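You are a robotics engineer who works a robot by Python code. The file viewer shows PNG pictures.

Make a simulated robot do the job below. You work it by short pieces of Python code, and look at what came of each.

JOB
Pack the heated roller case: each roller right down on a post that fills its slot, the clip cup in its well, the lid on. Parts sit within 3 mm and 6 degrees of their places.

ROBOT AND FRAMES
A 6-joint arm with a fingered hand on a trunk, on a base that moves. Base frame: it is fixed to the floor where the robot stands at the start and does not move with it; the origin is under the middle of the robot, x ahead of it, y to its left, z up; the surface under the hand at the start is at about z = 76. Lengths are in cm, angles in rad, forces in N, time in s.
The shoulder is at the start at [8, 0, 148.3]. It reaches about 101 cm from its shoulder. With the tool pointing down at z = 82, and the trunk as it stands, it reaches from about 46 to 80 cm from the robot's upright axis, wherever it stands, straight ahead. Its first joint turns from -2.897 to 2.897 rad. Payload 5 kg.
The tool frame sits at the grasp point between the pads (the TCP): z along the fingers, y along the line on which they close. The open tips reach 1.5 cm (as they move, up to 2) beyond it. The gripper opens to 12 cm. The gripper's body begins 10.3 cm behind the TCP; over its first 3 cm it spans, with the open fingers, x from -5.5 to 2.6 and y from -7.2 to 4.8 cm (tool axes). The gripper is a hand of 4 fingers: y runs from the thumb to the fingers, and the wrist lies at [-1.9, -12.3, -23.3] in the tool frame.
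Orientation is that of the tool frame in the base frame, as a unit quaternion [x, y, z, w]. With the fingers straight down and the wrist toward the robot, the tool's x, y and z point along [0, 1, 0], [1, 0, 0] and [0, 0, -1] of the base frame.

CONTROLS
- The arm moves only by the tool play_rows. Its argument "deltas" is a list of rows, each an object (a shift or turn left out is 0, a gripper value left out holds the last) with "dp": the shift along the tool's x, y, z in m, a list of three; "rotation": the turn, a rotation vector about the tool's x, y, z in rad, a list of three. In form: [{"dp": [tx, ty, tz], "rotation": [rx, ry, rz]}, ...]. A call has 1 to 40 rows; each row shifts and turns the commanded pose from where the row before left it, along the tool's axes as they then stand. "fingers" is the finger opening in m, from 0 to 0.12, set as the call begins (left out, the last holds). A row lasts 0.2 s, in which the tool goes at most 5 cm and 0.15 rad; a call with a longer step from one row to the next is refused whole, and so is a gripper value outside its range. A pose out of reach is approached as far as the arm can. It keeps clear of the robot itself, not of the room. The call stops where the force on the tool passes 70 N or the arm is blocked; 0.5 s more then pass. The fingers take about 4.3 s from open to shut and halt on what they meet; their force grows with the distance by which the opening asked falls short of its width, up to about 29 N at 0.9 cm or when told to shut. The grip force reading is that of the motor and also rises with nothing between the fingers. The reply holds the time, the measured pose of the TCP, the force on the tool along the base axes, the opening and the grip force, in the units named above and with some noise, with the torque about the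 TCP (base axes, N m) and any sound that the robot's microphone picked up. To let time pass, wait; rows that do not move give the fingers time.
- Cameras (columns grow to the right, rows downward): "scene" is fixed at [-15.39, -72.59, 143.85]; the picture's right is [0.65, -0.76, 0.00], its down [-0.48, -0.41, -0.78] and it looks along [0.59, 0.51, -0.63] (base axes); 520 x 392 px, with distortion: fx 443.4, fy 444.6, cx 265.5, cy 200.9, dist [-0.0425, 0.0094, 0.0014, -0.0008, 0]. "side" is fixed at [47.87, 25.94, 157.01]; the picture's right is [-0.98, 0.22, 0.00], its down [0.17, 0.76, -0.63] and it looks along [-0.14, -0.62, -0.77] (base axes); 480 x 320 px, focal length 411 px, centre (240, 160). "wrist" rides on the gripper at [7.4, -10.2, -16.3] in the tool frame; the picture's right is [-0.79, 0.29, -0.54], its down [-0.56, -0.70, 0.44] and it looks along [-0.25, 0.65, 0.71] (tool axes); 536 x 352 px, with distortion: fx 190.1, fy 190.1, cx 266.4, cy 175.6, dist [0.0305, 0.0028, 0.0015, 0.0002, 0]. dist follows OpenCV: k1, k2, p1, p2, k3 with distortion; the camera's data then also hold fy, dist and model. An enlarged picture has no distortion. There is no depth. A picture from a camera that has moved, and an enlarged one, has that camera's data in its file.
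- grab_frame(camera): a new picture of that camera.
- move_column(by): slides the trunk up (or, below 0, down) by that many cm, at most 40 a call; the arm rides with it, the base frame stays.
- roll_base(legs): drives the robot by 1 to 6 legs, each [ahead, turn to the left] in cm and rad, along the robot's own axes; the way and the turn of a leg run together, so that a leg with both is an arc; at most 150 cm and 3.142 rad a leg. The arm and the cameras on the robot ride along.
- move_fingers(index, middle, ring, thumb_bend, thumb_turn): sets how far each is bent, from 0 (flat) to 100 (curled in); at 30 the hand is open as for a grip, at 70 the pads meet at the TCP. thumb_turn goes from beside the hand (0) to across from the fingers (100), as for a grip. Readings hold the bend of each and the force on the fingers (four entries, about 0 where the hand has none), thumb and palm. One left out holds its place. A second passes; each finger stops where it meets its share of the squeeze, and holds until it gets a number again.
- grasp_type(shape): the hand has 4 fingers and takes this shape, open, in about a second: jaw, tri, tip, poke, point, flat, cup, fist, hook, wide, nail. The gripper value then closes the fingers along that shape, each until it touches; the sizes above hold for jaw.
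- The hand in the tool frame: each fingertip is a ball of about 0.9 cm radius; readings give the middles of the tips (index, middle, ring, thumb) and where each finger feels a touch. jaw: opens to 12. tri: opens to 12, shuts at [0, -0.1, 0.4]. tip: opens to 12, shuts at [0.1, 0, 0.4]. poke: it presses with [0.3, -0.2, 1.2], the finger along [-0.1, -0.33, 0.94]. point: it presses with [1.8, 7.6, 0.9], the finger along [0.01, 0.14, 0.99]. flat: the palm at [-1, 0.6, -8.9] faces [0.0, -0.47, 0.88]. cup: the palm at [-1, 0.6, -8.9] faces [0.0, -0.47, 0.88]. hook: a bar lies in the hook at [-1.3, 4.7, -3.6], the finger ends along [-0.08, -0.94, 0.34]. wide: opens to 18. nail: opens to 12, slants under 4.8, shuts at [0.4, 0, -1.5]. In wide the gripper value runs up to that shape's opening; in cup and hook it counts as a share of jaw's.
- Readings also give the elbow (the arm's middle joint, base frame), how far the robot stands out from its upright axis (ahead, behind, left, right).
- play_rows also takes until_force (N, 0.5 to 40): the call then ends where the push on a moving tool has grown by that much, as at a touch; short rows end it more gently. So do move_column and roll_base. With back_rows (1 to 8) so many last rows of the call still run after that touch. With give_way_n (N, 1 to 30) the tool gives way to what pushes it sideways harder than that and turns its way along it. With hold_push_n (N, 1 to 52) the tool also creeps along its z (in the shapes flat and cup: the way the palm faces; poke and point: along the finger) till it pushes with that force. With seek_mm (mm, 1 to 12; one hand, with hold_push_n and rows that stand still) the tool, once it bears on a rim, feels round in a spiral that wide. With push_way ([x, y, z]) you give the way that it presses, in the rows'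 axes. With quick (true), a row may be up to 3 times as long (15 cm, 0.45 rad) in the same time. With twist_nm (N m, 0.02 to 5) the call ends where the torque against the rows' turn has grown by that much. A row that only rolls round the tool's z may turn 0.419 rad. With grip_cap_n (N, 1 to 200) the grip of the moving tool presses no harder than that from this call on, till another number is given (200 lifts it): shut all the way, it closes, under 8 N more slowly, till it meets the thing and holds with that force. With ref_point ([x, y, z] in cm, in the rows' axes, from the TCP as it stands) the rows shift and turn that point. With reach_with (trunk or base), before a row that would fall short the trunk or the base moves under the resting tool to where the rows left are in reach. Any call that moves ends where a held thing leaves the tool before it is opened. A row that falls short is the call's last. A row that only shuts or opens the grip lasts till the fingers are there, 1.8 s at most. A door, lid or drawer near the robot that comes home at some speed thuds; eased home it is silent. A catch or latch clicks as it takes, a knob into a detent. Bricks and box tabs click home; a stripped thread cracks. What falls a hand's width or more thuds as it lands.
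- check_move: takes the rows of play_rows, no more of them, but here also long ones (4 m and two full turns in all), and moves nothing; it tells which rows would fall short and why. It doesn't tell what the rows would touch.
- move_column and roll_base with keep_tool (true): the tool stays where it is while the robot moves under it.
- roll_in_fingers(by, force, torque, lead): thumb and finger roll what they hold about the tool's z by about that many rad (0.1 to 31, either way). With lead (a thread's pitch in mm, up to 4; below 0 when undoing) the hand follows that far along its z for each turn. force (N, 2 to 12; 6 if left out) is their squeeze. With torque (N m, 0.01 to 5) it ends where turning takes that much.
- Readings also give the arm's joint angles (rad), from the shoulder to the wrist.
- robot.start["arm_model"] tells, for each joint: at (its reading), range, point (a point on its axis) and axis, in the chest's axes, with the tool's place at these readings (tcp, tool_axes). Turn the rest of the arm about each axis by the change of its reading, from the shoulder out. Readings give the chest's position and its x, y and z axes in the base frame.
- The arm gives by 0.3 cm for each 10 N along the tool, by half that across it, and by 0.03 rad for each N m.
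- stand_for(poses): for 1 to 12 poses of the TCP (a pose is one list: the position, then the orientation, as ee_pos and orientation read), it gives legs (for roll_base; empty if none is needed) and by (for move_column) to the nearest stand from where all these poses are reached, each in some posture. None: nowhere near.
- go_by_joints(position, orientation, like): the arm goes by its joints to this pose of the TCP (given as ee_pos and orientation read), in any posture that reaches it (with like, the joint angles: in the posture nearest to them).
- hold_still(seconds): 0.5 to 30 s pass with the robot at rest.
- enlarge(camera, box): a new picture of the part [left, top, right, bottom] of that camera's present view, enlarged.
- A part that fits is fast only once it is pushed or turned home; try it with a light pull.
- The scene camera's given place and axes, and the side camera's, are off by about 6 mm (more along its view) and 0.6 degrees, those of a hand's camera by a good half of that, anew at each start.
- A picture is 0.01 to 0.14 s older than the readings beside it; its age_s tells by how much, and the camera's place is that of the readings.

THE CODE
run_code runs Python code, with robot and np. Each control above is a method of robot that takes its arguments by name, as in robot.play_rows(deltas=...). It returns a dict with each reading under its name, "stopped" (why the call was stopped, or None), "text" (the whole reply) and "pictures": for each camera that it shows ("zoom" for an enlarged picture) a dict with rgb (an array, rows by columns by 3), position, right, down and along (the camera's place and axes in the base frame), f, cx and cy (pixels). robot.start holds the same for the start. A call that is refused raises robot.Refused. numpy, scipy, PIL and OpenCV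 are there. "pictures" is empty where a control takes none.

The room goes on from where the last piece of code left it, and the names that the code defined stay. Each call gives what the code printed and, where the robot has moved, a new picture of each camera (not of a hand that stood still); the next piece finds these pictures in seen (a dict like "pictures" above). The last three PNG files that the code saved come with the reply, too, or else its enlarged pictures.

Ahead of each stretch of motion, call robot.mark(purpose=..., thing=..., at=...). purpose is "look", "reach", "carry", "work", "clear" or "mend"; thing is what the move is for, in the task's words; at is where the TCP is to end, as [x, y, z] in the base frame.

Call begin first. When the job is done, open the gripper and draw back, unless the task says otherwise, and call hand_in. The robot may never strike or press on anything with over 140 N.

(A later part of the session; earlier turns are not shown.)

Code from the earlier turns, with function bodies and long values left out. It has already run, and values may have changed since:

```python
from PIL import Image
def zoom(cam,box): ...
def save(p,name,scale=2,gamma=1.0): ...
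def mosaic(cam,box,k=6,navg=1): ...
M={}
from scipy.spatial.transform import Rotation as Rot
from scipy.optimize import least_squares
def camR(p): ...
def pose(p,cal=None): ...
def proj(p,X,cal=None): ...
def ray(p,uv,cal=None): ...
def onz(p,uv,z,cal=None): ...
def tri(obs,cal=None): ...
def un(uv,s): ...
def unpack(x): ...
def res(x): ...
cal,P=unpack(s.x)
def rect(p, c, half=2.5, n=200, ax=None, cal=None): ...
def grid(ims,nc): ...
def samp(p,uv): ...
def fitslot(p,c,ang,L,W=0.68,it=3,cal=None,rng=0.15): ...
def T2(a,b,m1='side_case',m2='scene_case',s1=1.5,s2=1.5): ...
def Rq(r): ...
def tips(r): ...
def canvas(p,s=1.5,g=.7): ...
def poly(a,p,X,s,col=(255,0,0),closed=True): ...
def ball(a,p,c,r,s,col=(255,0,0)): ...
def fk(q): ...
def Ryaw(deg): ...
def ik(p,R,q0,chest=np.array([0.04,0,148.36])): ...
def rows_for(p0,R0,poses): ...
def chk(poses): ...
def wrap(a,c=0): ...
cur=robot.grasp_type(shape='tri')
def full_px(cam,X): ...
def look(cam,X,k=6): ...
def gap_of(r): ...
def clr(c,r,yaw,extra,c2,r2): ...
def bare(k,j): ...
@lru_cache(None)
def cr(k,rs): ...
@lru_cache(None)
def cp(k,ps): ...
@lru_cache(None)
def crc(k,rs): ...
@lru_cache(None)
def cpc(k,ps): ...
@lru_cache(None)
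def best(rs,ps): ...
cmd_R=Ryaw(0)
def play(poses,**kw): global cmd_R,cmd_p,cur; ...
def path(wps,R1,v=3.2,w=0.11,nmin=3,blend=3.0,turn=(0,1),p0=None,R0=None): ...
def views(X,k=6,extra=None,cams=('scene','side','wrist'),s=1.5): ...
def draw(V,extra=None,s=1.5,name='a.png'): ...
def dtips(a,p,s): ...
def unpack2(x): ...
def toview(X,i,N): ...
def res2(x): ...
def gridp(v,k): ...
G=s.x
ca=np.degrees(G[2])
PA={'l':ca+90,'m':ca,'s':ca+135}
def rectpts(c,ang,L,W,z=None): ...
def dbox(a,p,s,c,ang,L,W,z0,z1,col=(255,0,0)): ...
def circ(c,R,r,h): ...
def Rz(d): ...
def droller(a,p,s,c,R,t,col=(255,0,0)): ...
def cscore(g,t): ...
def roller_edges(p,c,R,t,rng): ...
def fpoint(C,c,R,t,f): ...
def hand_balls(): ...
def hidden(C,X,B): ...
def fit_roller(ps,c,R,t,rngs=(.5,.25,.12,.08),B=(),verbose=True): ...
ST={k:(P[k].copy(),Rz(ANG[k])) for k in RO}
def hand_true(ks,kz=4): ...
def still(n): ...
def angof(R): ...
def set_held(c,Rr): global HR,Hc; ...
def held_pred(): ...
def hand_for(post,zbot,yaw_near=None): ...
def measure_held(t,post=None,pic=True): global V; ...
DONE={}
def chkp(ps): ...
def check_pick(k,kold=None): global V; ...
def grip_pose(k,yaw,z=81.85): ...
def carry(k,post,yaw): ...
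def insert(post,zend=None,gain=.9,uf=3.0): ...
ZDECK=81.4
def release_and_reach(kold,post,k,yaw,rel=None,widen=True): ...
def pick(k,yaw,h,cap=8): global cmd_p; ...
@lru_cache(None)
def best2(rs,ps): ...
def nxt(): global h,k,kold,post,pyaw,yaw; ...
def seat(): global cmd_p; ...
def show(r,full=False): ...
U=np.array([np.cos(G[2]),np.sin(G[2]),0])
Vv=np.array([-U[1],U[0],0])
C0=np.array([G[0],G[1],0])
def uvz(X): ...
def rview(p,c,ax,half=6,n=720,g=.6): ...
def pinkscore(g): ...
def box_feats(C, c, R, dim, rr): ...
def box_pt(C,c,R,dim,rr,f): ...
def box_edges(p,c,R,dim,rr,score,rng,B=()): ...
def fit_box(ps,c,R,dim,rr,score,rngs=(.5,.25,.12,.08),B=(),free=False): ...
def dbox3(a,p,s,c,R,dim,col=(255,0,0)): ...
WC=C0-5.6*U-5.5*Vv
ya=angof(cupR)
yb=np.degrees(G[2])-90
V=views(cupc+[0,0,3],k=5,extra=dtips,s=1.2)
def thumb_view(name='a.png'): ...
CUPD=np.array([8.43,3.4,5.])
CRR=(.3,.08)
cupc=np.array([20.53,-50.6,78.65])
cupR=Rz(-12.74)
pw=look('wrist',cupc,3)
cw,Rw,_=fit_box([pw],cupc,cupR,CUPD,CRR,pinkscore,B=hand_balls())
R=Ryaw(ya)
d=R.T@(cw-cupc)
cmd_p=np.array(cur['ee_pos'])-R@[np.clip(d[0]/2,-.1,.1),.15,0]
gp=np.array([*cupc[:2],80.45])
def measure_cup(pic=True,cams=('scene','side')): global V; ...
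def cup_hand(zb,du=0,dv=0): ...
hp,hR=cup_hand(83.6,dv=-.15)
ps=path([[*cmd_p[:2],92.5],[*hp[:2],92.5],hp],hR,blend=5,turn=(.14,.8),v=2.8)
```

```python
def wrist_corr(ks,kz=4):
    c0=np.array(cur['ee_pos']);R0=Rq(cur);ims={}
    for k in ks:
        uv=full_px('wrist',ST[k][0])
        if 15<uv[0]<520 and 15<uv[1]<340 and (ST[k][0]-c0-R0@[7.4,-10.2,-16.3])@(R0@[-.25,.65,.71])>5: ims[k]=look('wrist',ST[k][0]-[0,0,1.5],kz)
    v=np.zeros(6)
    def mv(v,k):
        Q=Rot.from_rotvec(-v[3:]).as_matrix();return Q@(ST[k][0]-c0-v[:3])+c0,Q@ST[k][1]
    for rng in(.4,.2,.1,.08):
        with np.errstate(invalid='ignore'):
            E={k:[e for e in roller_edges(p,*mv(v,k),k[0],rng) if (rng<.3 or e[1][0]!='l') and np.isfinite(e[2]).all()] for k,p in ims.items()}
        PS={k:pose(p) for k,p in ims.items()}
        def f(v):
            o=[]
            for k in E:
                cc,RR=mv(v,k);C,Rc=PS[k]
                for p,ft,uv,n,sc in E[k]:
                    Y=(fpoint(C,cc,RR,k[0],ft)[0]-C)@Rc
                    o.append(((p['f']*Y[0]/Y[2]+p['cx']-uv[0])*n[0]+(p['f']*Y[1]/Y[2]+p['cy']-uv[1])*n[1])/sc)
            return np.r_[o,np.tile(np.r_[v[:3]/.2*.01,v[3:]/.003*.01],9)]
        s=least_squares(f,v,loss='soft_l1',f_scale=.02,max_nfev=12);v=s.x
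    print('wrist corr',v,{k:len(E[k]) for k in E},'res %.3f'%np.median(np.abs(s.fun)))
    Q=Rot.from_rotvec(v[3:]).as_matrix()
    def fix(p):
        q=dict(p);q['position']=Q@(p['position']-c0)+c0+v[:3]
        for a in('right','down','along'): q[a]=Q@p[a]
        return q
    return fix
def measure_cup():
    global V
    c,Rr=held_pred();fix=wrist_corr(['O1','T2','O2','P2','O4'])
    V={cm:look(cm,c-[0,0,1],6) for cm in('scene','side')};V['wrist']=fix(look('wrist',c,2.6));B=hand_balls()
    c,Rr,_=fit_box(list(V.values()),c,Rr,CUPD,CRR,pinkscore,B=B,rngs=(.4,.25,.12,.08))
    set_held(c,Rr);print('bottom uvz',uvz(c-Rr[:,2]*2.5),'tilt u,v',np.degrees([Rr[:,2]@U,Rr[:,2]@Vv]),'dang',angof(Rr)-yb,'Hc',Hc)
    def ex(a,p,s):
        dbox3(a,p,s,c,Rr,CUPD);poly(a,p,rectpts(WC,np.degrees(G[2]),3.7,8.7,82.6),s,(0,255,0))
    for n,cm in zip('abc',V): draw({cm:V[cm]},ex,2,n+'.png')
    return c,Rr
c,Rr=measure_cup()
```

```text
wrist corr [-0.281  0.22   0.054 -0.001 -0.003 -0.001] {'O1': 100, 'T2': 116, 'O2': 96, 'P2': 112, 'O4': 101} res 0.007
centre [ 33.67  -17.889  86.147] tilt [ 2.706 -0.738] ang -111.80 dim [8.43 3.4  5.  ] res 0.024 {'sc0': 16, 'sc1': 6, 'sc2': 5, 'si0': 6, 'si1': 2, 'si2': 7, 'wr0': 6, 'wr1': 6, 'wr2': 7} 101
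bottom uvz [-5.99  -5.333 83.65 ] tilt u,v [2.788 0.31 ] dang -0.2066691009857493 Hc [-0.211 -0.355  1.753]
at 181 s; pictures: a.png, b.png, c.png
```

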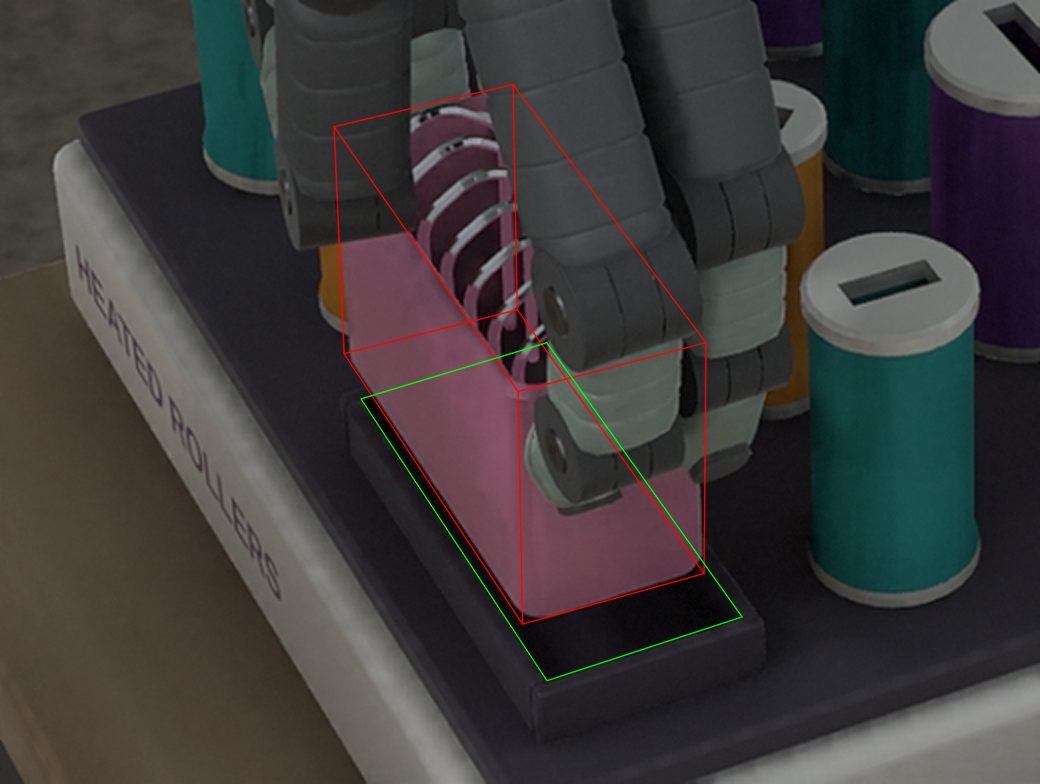

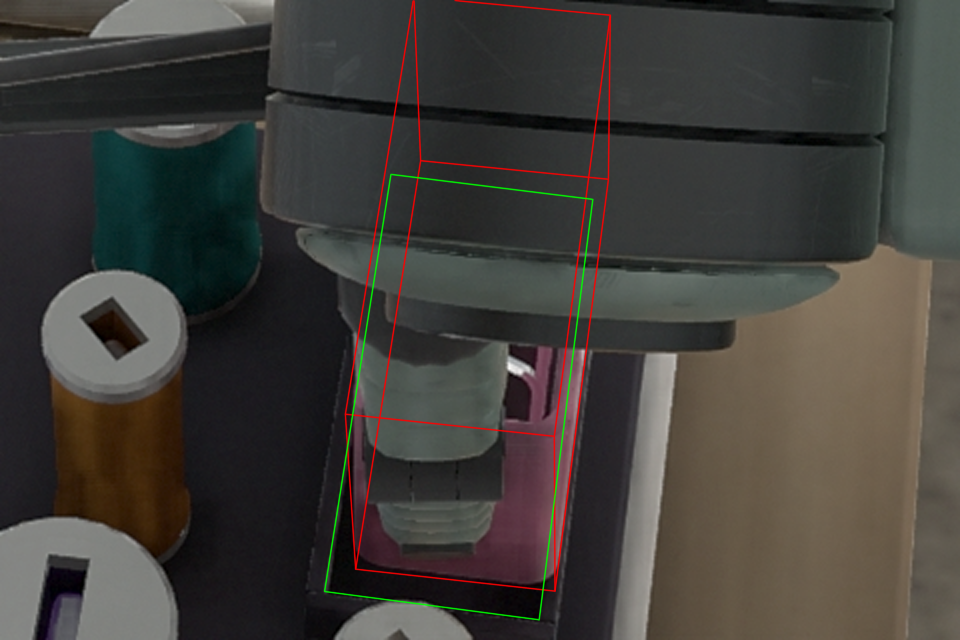

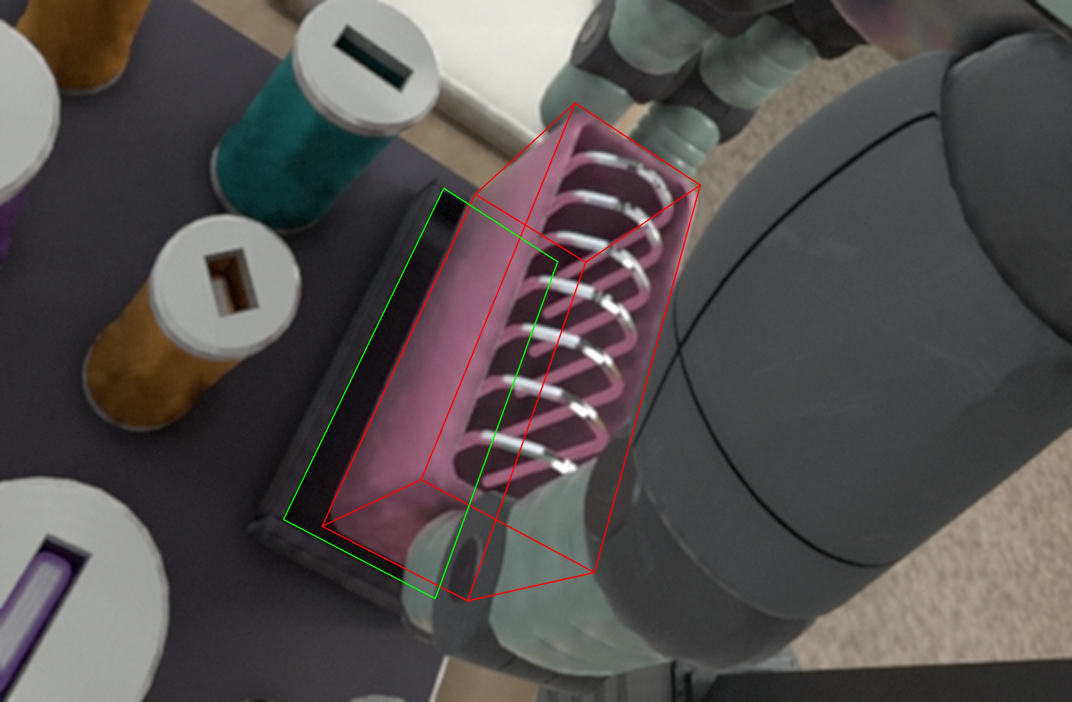

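```python
def partial(hp,hR,g): return cmd_p+g*(hp-cmd_p),Rot.from_rotvec(g*Rot.from_matrix(hR@cmd_R.T).as_rotvec()).as_matrix()@cmd_R
hp,hR=partial(*cup_hand(82.85),.9)
ps=path([hp],hR,nmin=4);chkp(ps);play(ps)
c,Rr=measure_cup()
```

```text
t 182.6 pos [34.07, -18.34, 87.27] yaw -111.0 F [-0.3, 0.9, -0.7] gap 7.98 ff [4.4, 5.4, 0.1, 0.0, 9.7, 0.0] stop None
   cmd [ 33.829 -18.515  87.189] meas-cmd [0.241 0.175 0.081]
wrist corr [-0.278  0.174  0.028  0.003 -0.003 -0.002] {'O1': 98, 'T2': 116, 'O2': 98, 'P2': 120, 'O4': 99} res 0.009
centre [ 33.948 -18.116  85.348] tilt [-1.488  0.41 ] ang -111.77 dim [8.43 3.4  5.  ] res 0.018 {'sc0': 14, 'sc1': 5, 'sc2': 5, 'si0': 3, 'si1': 2, 'si2': 3, 'wr0': 9, 'wr1': 11, 'wr2': 6} 90
bottom uvz [-5.459 -5.421 82.849] tilt u,v [-1.535 -0.166] dang -0.17676156069192928 Hc [-0.113 -0.407  1.84 ]
at 183 s; pictures: scene, wrist, side, a.png, b.png, c.png
```

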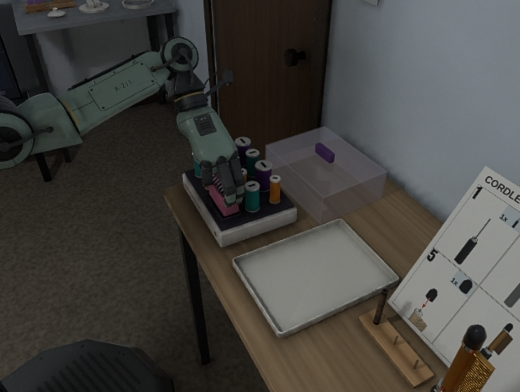

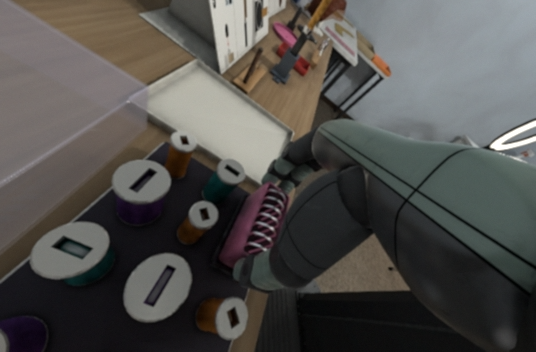

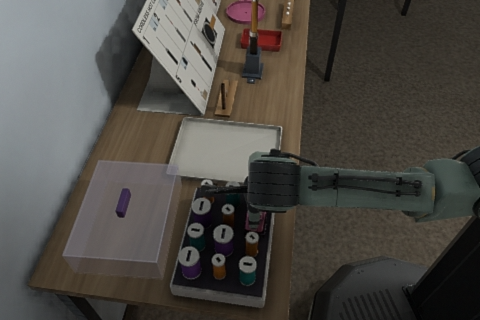

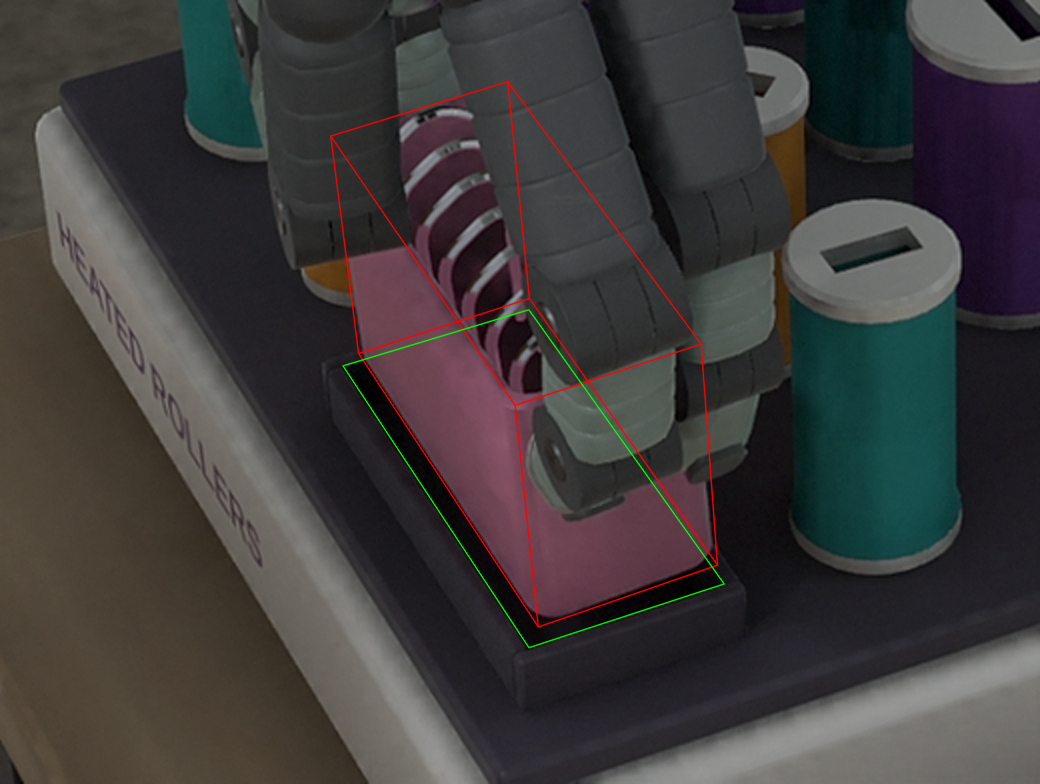

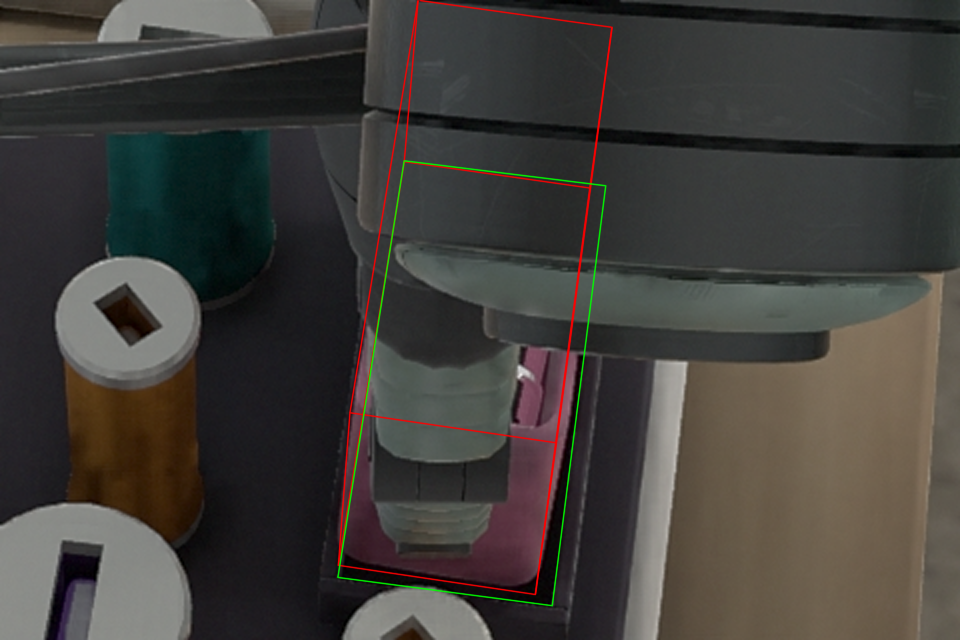

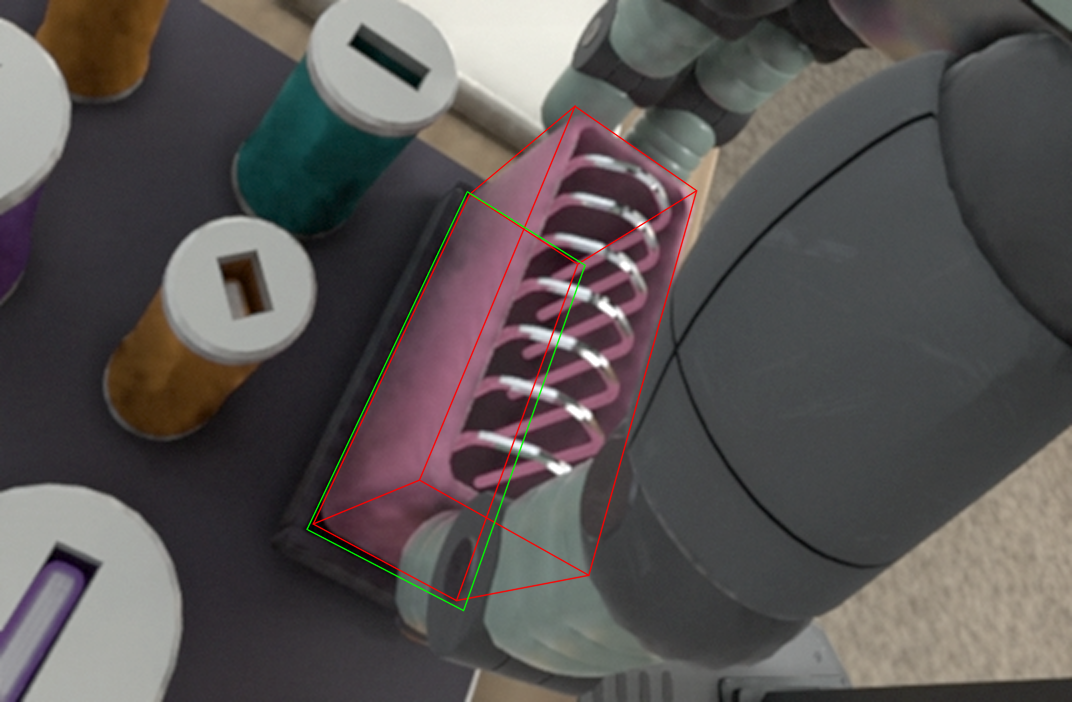

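```python
zb=held_pred()[0][2]-2.5
hp,hR=partial(*cup_hand(zb,dv=-.06),.65)
zs=[82.8,82.65,82.4,82.1,81.8,81.55,81.4,81.28]
play([(hp+[0,0,z-zb],hR) for z in zs],until_force=3.5)
c,Rr=measure_cup()
```

```text
t 184.5 pos [34.09, -18.46, 85.95] yaw -111.0 F [-0.2, -1.0, 2.0] gap 7.97 ff [4.2, 5.5, 0.1, 0.1, 9.6, 0.0] stop None
   cmd [ 33.784 -18.586  85.621] meas-cmd [0.306 0.126 0.329]
wrist corr [-0.32   0.183  0.133  0.001 -0.003  0.   ] {'O1': 101, 'T2': 108, 'O2': 98, 'P2': 123, 'O4': 102} res 0.008
centre [ 33.846 -18.127  83.882] tilt [-1.253  0.702] ang -111.40 dim [8.43 3.4  5.  ] res 0.020 {'sc0': 10, 'sc1': 2, 'wr0': 14, 'wr1': 2, 'wr2': 9} 65
bottom uvz [-5.555 -5.485 81.383] tilt u,v [-1.423  0.192] dang 0.18803419635513308 Hc [-0.153 -0.445  1.736]
at 184 s; pictures: scene, wrist, side, a.png, b.png, c.png
```

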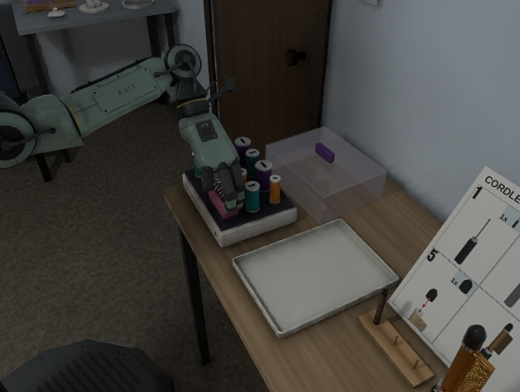

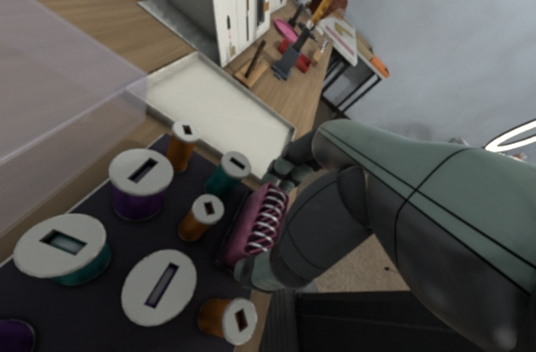

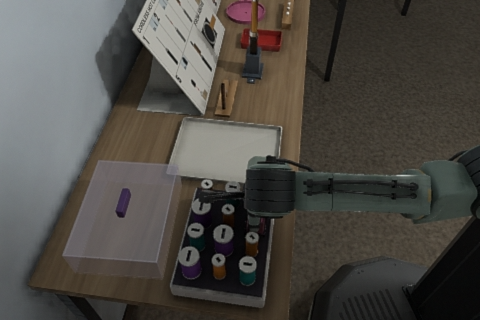

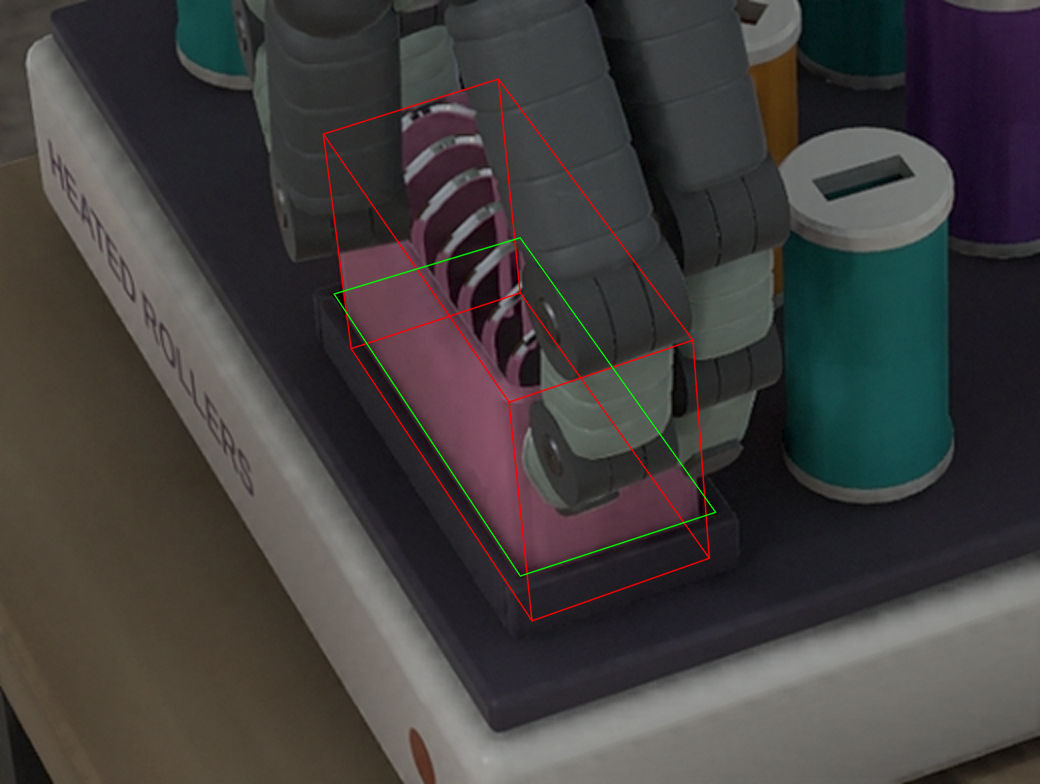

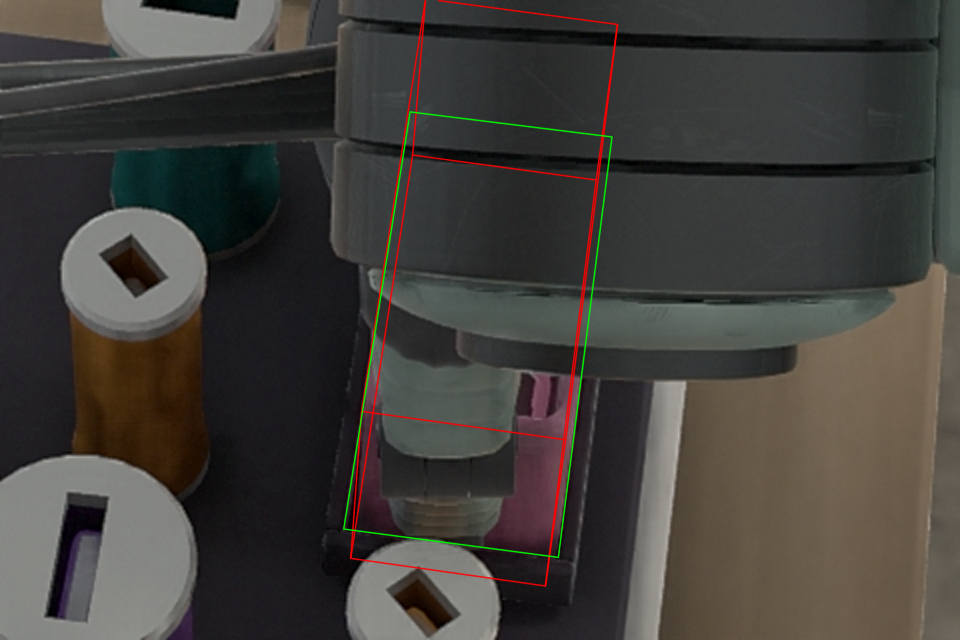

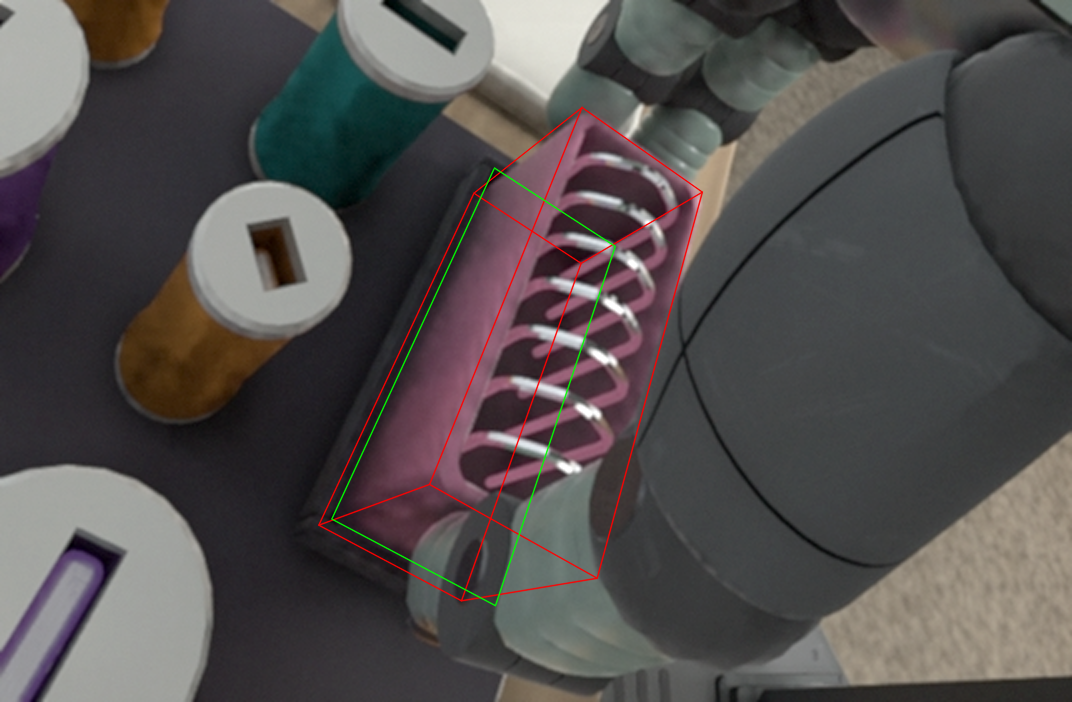

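```python
robot.mark(purpose='clear',thing='clip cup',at=(cmd_p+[0,0,4.2]).tolist())
play(still(1),fingers=.087);print(cur['fingertips'])
assert max(cur['finger forces'])<.6
play(path([cmd_p+[0,0,4.2]],cmd_R,v=1.4))
LT=np.array([P[x] for x in('la','lb','lc','ld')]);lidc=LT.mean(0)
e1=(LT[0]-LT[1]+LT[3]-LT[2])/2;e2=(LT[2]-LT[1]+LT[3]-LT[0])/2
la=(np.degrees(np.arctan2(e1[1],e1[0]))+np.degrees(np.arctan2(e2[1],e2[0]))-90)/2
print(lidc,np.linalg.norm(e1),np.linalg.norm(e2),la,np.degrees(np.arctan2(e1[1],e1[0])))
lidR=Rz(la)
def dlid(a,p,s,c,R):
    dbox3(a,p,s,c-R[:,2]*4.03,R,np.array([18.5,23.9,8.06]));dbox3(a,p,s,c+R[:,2]*1.3,R,np.array([1.6,5.6,2.6]),(255,255,0))
draw({'s':M['side_lid'],'c':M['scene_lid']},lambda a,p,s:dlid(a,p,s,lidc,lidR),1.3,'a.png')
def dcase(a,p,s):
    dbox(a,p,s,C0,ca,17.4,22.9,80.6,81.4,(0,255,0));poly(a,p,rectpts(C0,ca,18.5,24,80.6),s,(255,0,0))
draw({'s':M['side_case'],'c':M['scene_case']},dcase,1.4,'b.png')
draw({'s':M['wrist_well']},lambda a,p,s:dcase(a,dict(p,position=p['position']+p['off']),s),1.4,'c.png')
```

```text
t 185.8 pos [34.01, -18.46, 85.79] yaw -111.0 F [-0.2, -0.1, -0.2] gap 8.62 ff [0.0, 0.0, 0.0, 0.1, 0.0, 0.0] stop None
    {'mean force': [0.27, -0.23, 0.74]}
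   cmd [ 33.784 -18.586  85.621] meas-cmd [0.226 0.126 0.169]
[[1.04, 5.18, 0.5], [-1.11, 5.26, 0.52], [-3.26, -0.58, -7.25], [0.02, -5.39, 0.29]]
t 187.0 pos [33.98, -18.43, 89.93] yaw -111.0 F [0.8, -0.4, 0.0] gap 8.62 ff [0.0, 0.0, 0.0, 0.0, 0.1, 0.0] stop None
   cmd [ 33.784 -18.586  89.821] meas-cmd [0.196 0.156 0.109]
[ 60.699 -25.377  84.19 ] 18.575341772086215 23.867309187606157 -17.44693582067144 -17.500482896668995
at 187 s; pictures: scene, wrist, side, c.png
```

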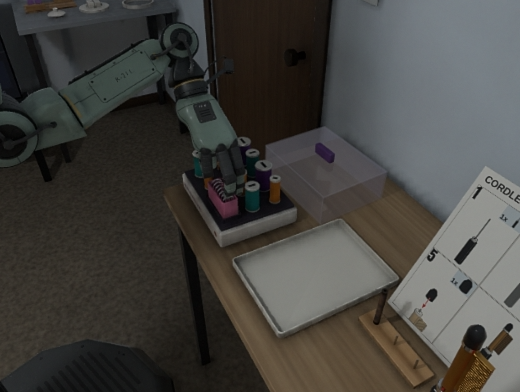

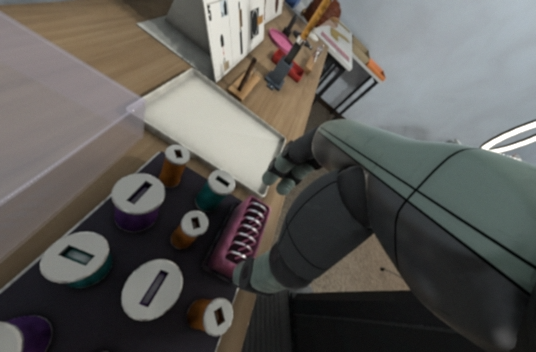

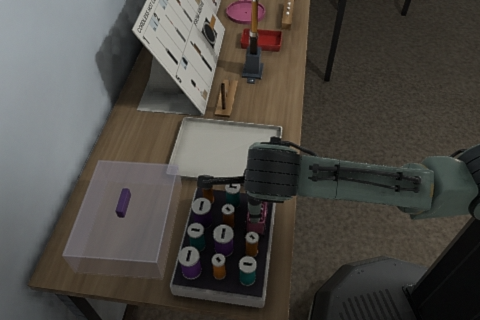

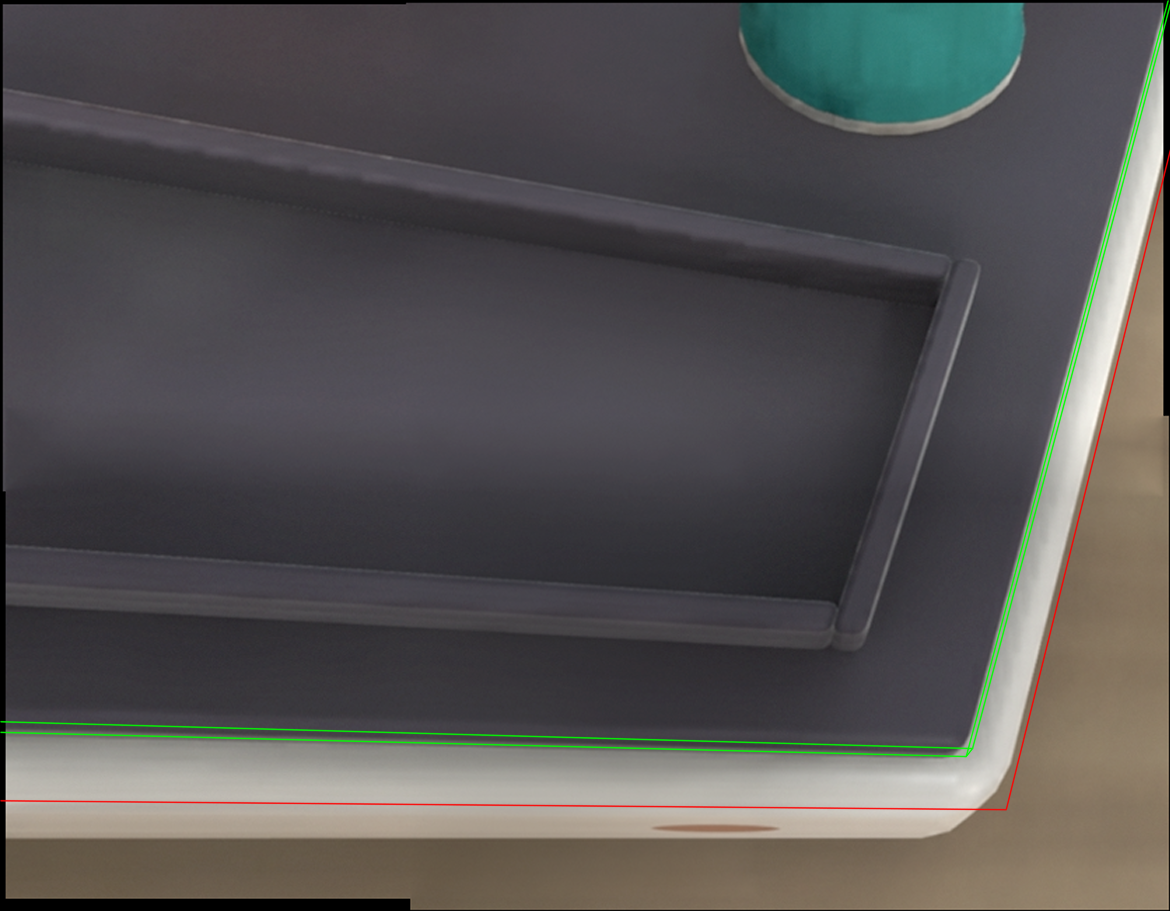

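View /workdir/runs/start0/a.png

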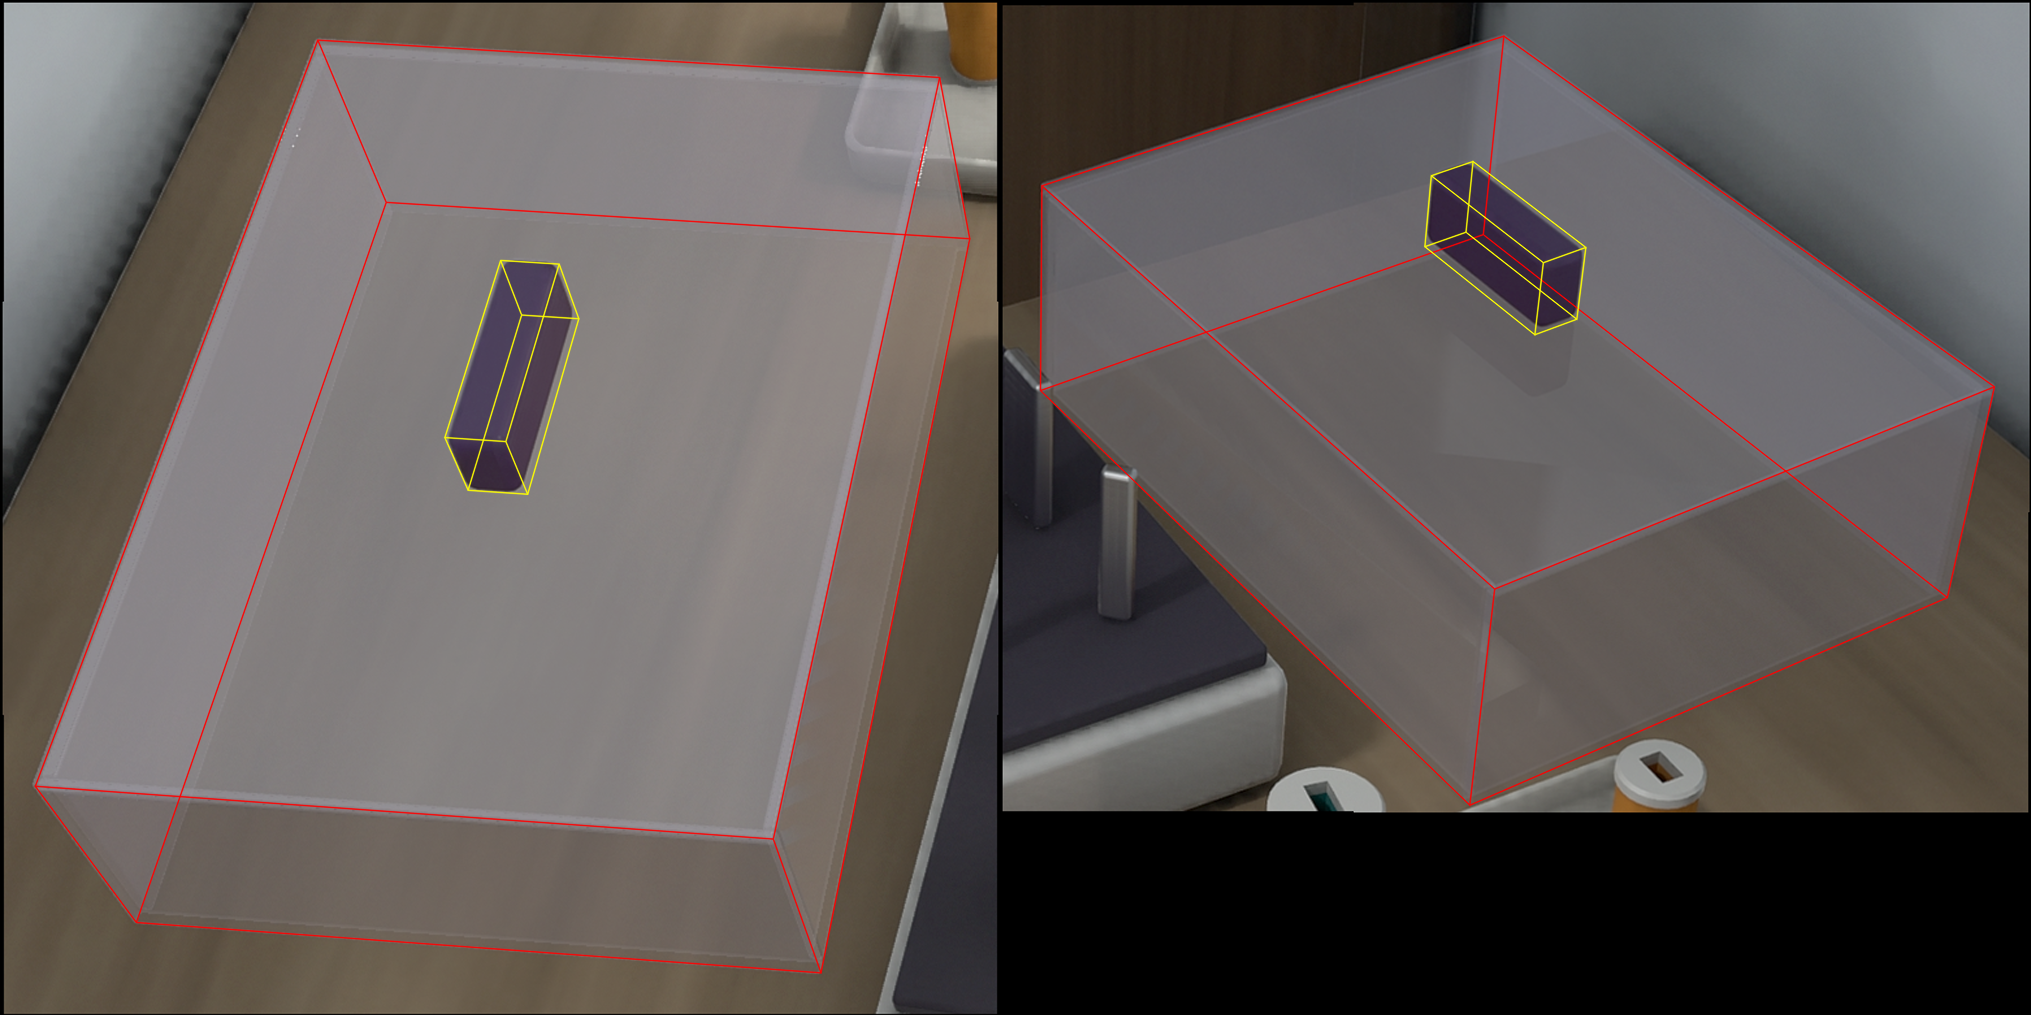

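View /workdir/runs/start0/b.png

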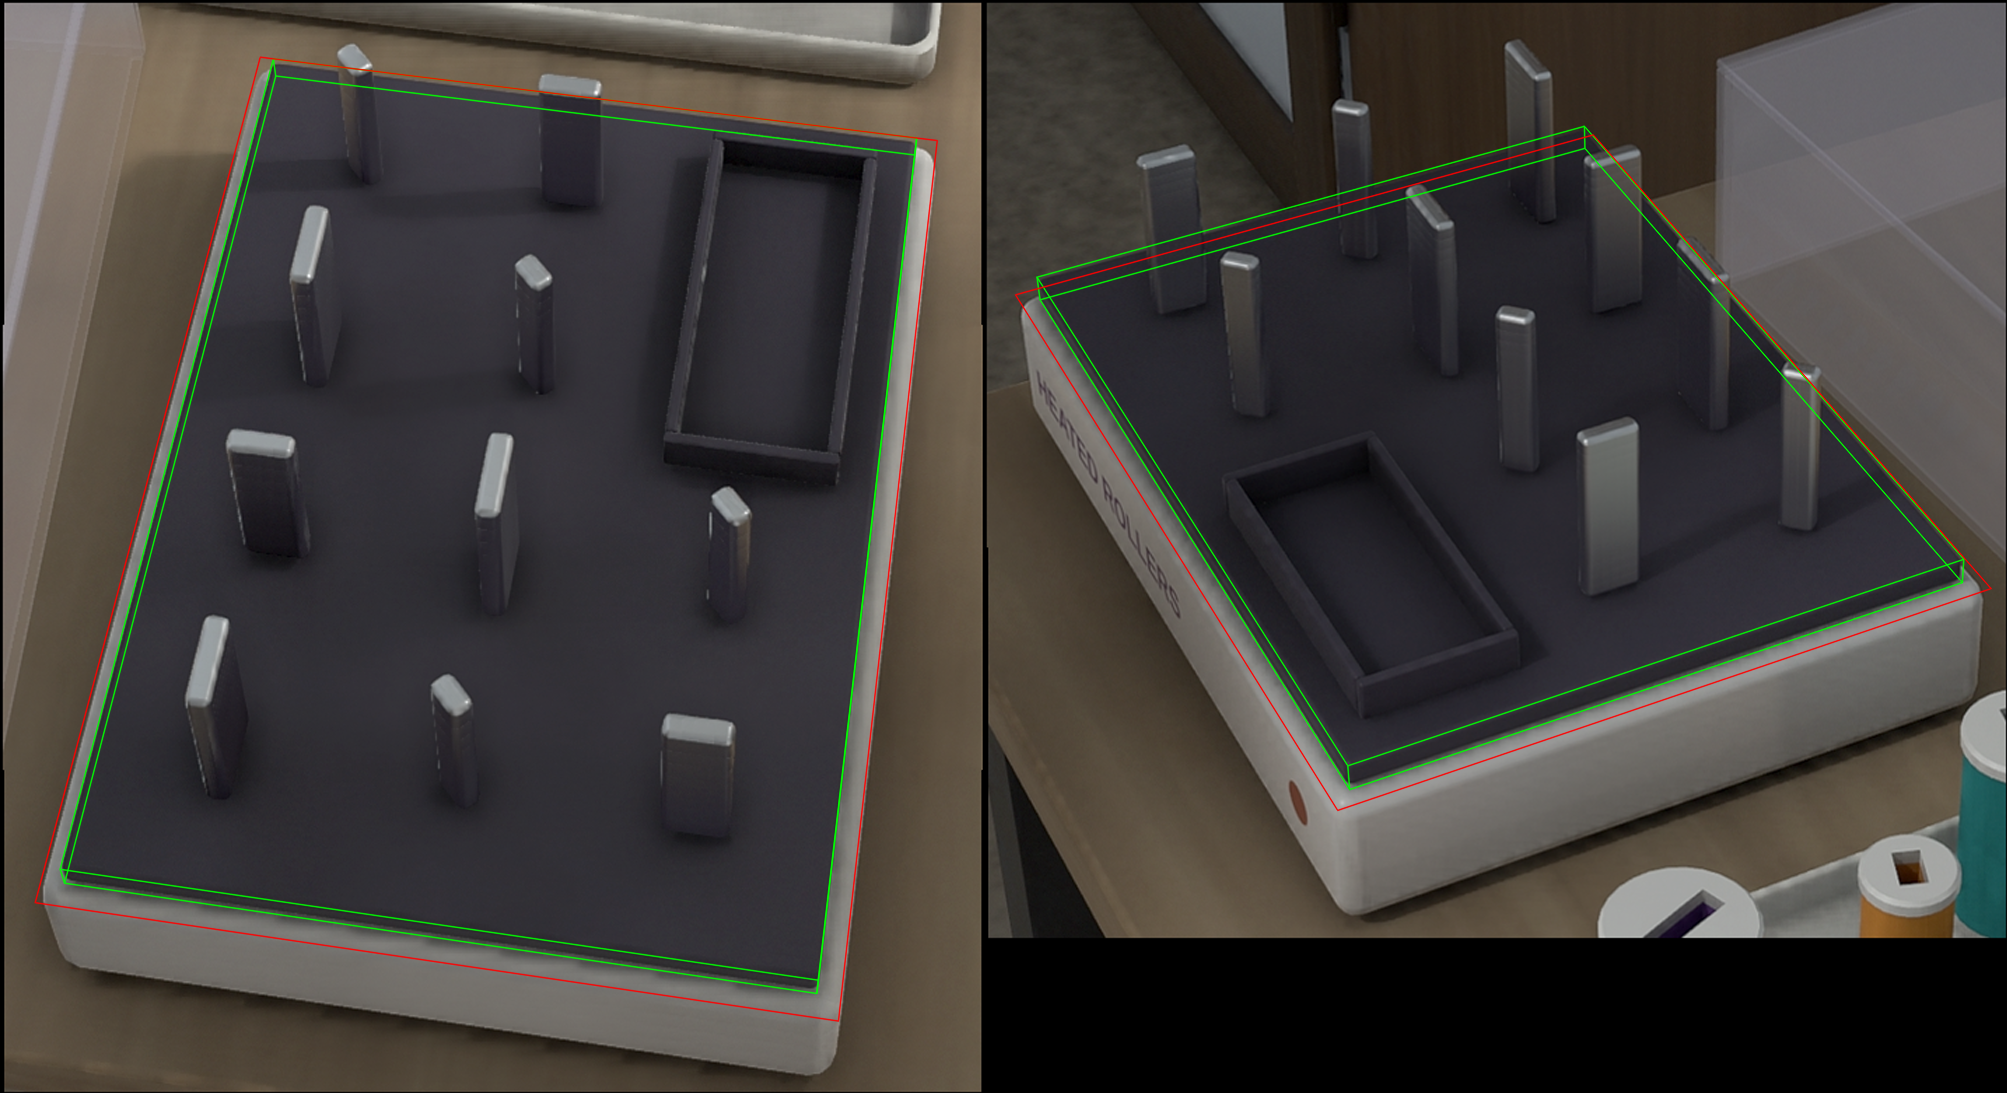

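```python
cmd_p=np.array(cur['ee_pos'])
R=Ryaw(la);gp=np.array([*lidc[:2],86.1])
robot.mark(purpose='reach',thing='lid',at=gp.tolist())
ps=path([cmd_p+[0,0,2.5],[*gp[:2],92.4],[*gp[:2],89.0]],R,blend=3,turn=(.03,.92));chkp(ps);play(ps,fingers=.032)
def hscore(g):
    r,gg,b=g[...,0],g[...,1],g[...,2];return ((b-gg)/(r+gg+b+15)-.03)/.09
HD=np.array([1.4,5.6,2.6]);HRR=(.25,.25)
hc0,hR0,_=fit_box([M['side_lid'],M['scene_lid']],lidc+[0,0,1.3],lidR,HD,HRR,hscore)
V=views(lidc+[0,0,3],extra=dtips,s=1.2)
fit_box([V['side'],V['scene']],hc0,lidR,HD,HRR,hscore,B=hand_balls())
fit_box([V['wrist']],hc0,lidR,HD,HRR,hscore,B=hand_balls())
def ex(a,p,s): dtips(a,p,s);dbox3(a,p,s,hc0,lidR,HD,(255,255,0))
draw(V,ex,1.2)
VC={cm:look(cm,WC+[0,0,84]) for cm in('scene','side')}
draw(VC,lambda a,p,s:dbox3(a,p,s,WC+[0,0,83.9],Rz(yb),CUPD),1.5,'b.png')
```

```text
t 192.5 pos [60.57, -25.37, 89.03] yaw -17.6 F [0.5, -0.4, 0.1] gap 3.21 ff [0.0, 0.0, 0.1, 0.1, 0.0, 0.0] stop None
   cmd [ 60.699 -25.377  89.   ] meas-cmd [-0.129  0.007  0.03 ]
centre [ 60.783 -25.294  85.503] tilt [ 0.958 -2.965] ang -16.19 dim [1.4 5.6 2.6] res 0.012 {'si0': 5, 'si1': 29, 'si2': 0, 'sc0': 10, 'sc1': 18, 'sc2': 0} 95
centre [ 60.829 -25.363  85.462] tilt [-0.727  0.605] ang -17.69 dim [1.4 5.6 2.6] res 0.005 {'si0': 5, 'si1': 16, 'si2': 8, 'sc0': 5, 'sc1': 32, 'sc2': 0} 88
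centre [ 61.582 -25.657  83.942] tilt [10.443  1.293] ang -20.80 dim [1.4 5.6 2.6] res 0.005 {'wr0': 4, 'wr1': 26, 'wr2': 2} 39
at 193 s; pictures: scene, wrist, side, a.png, b.png
```

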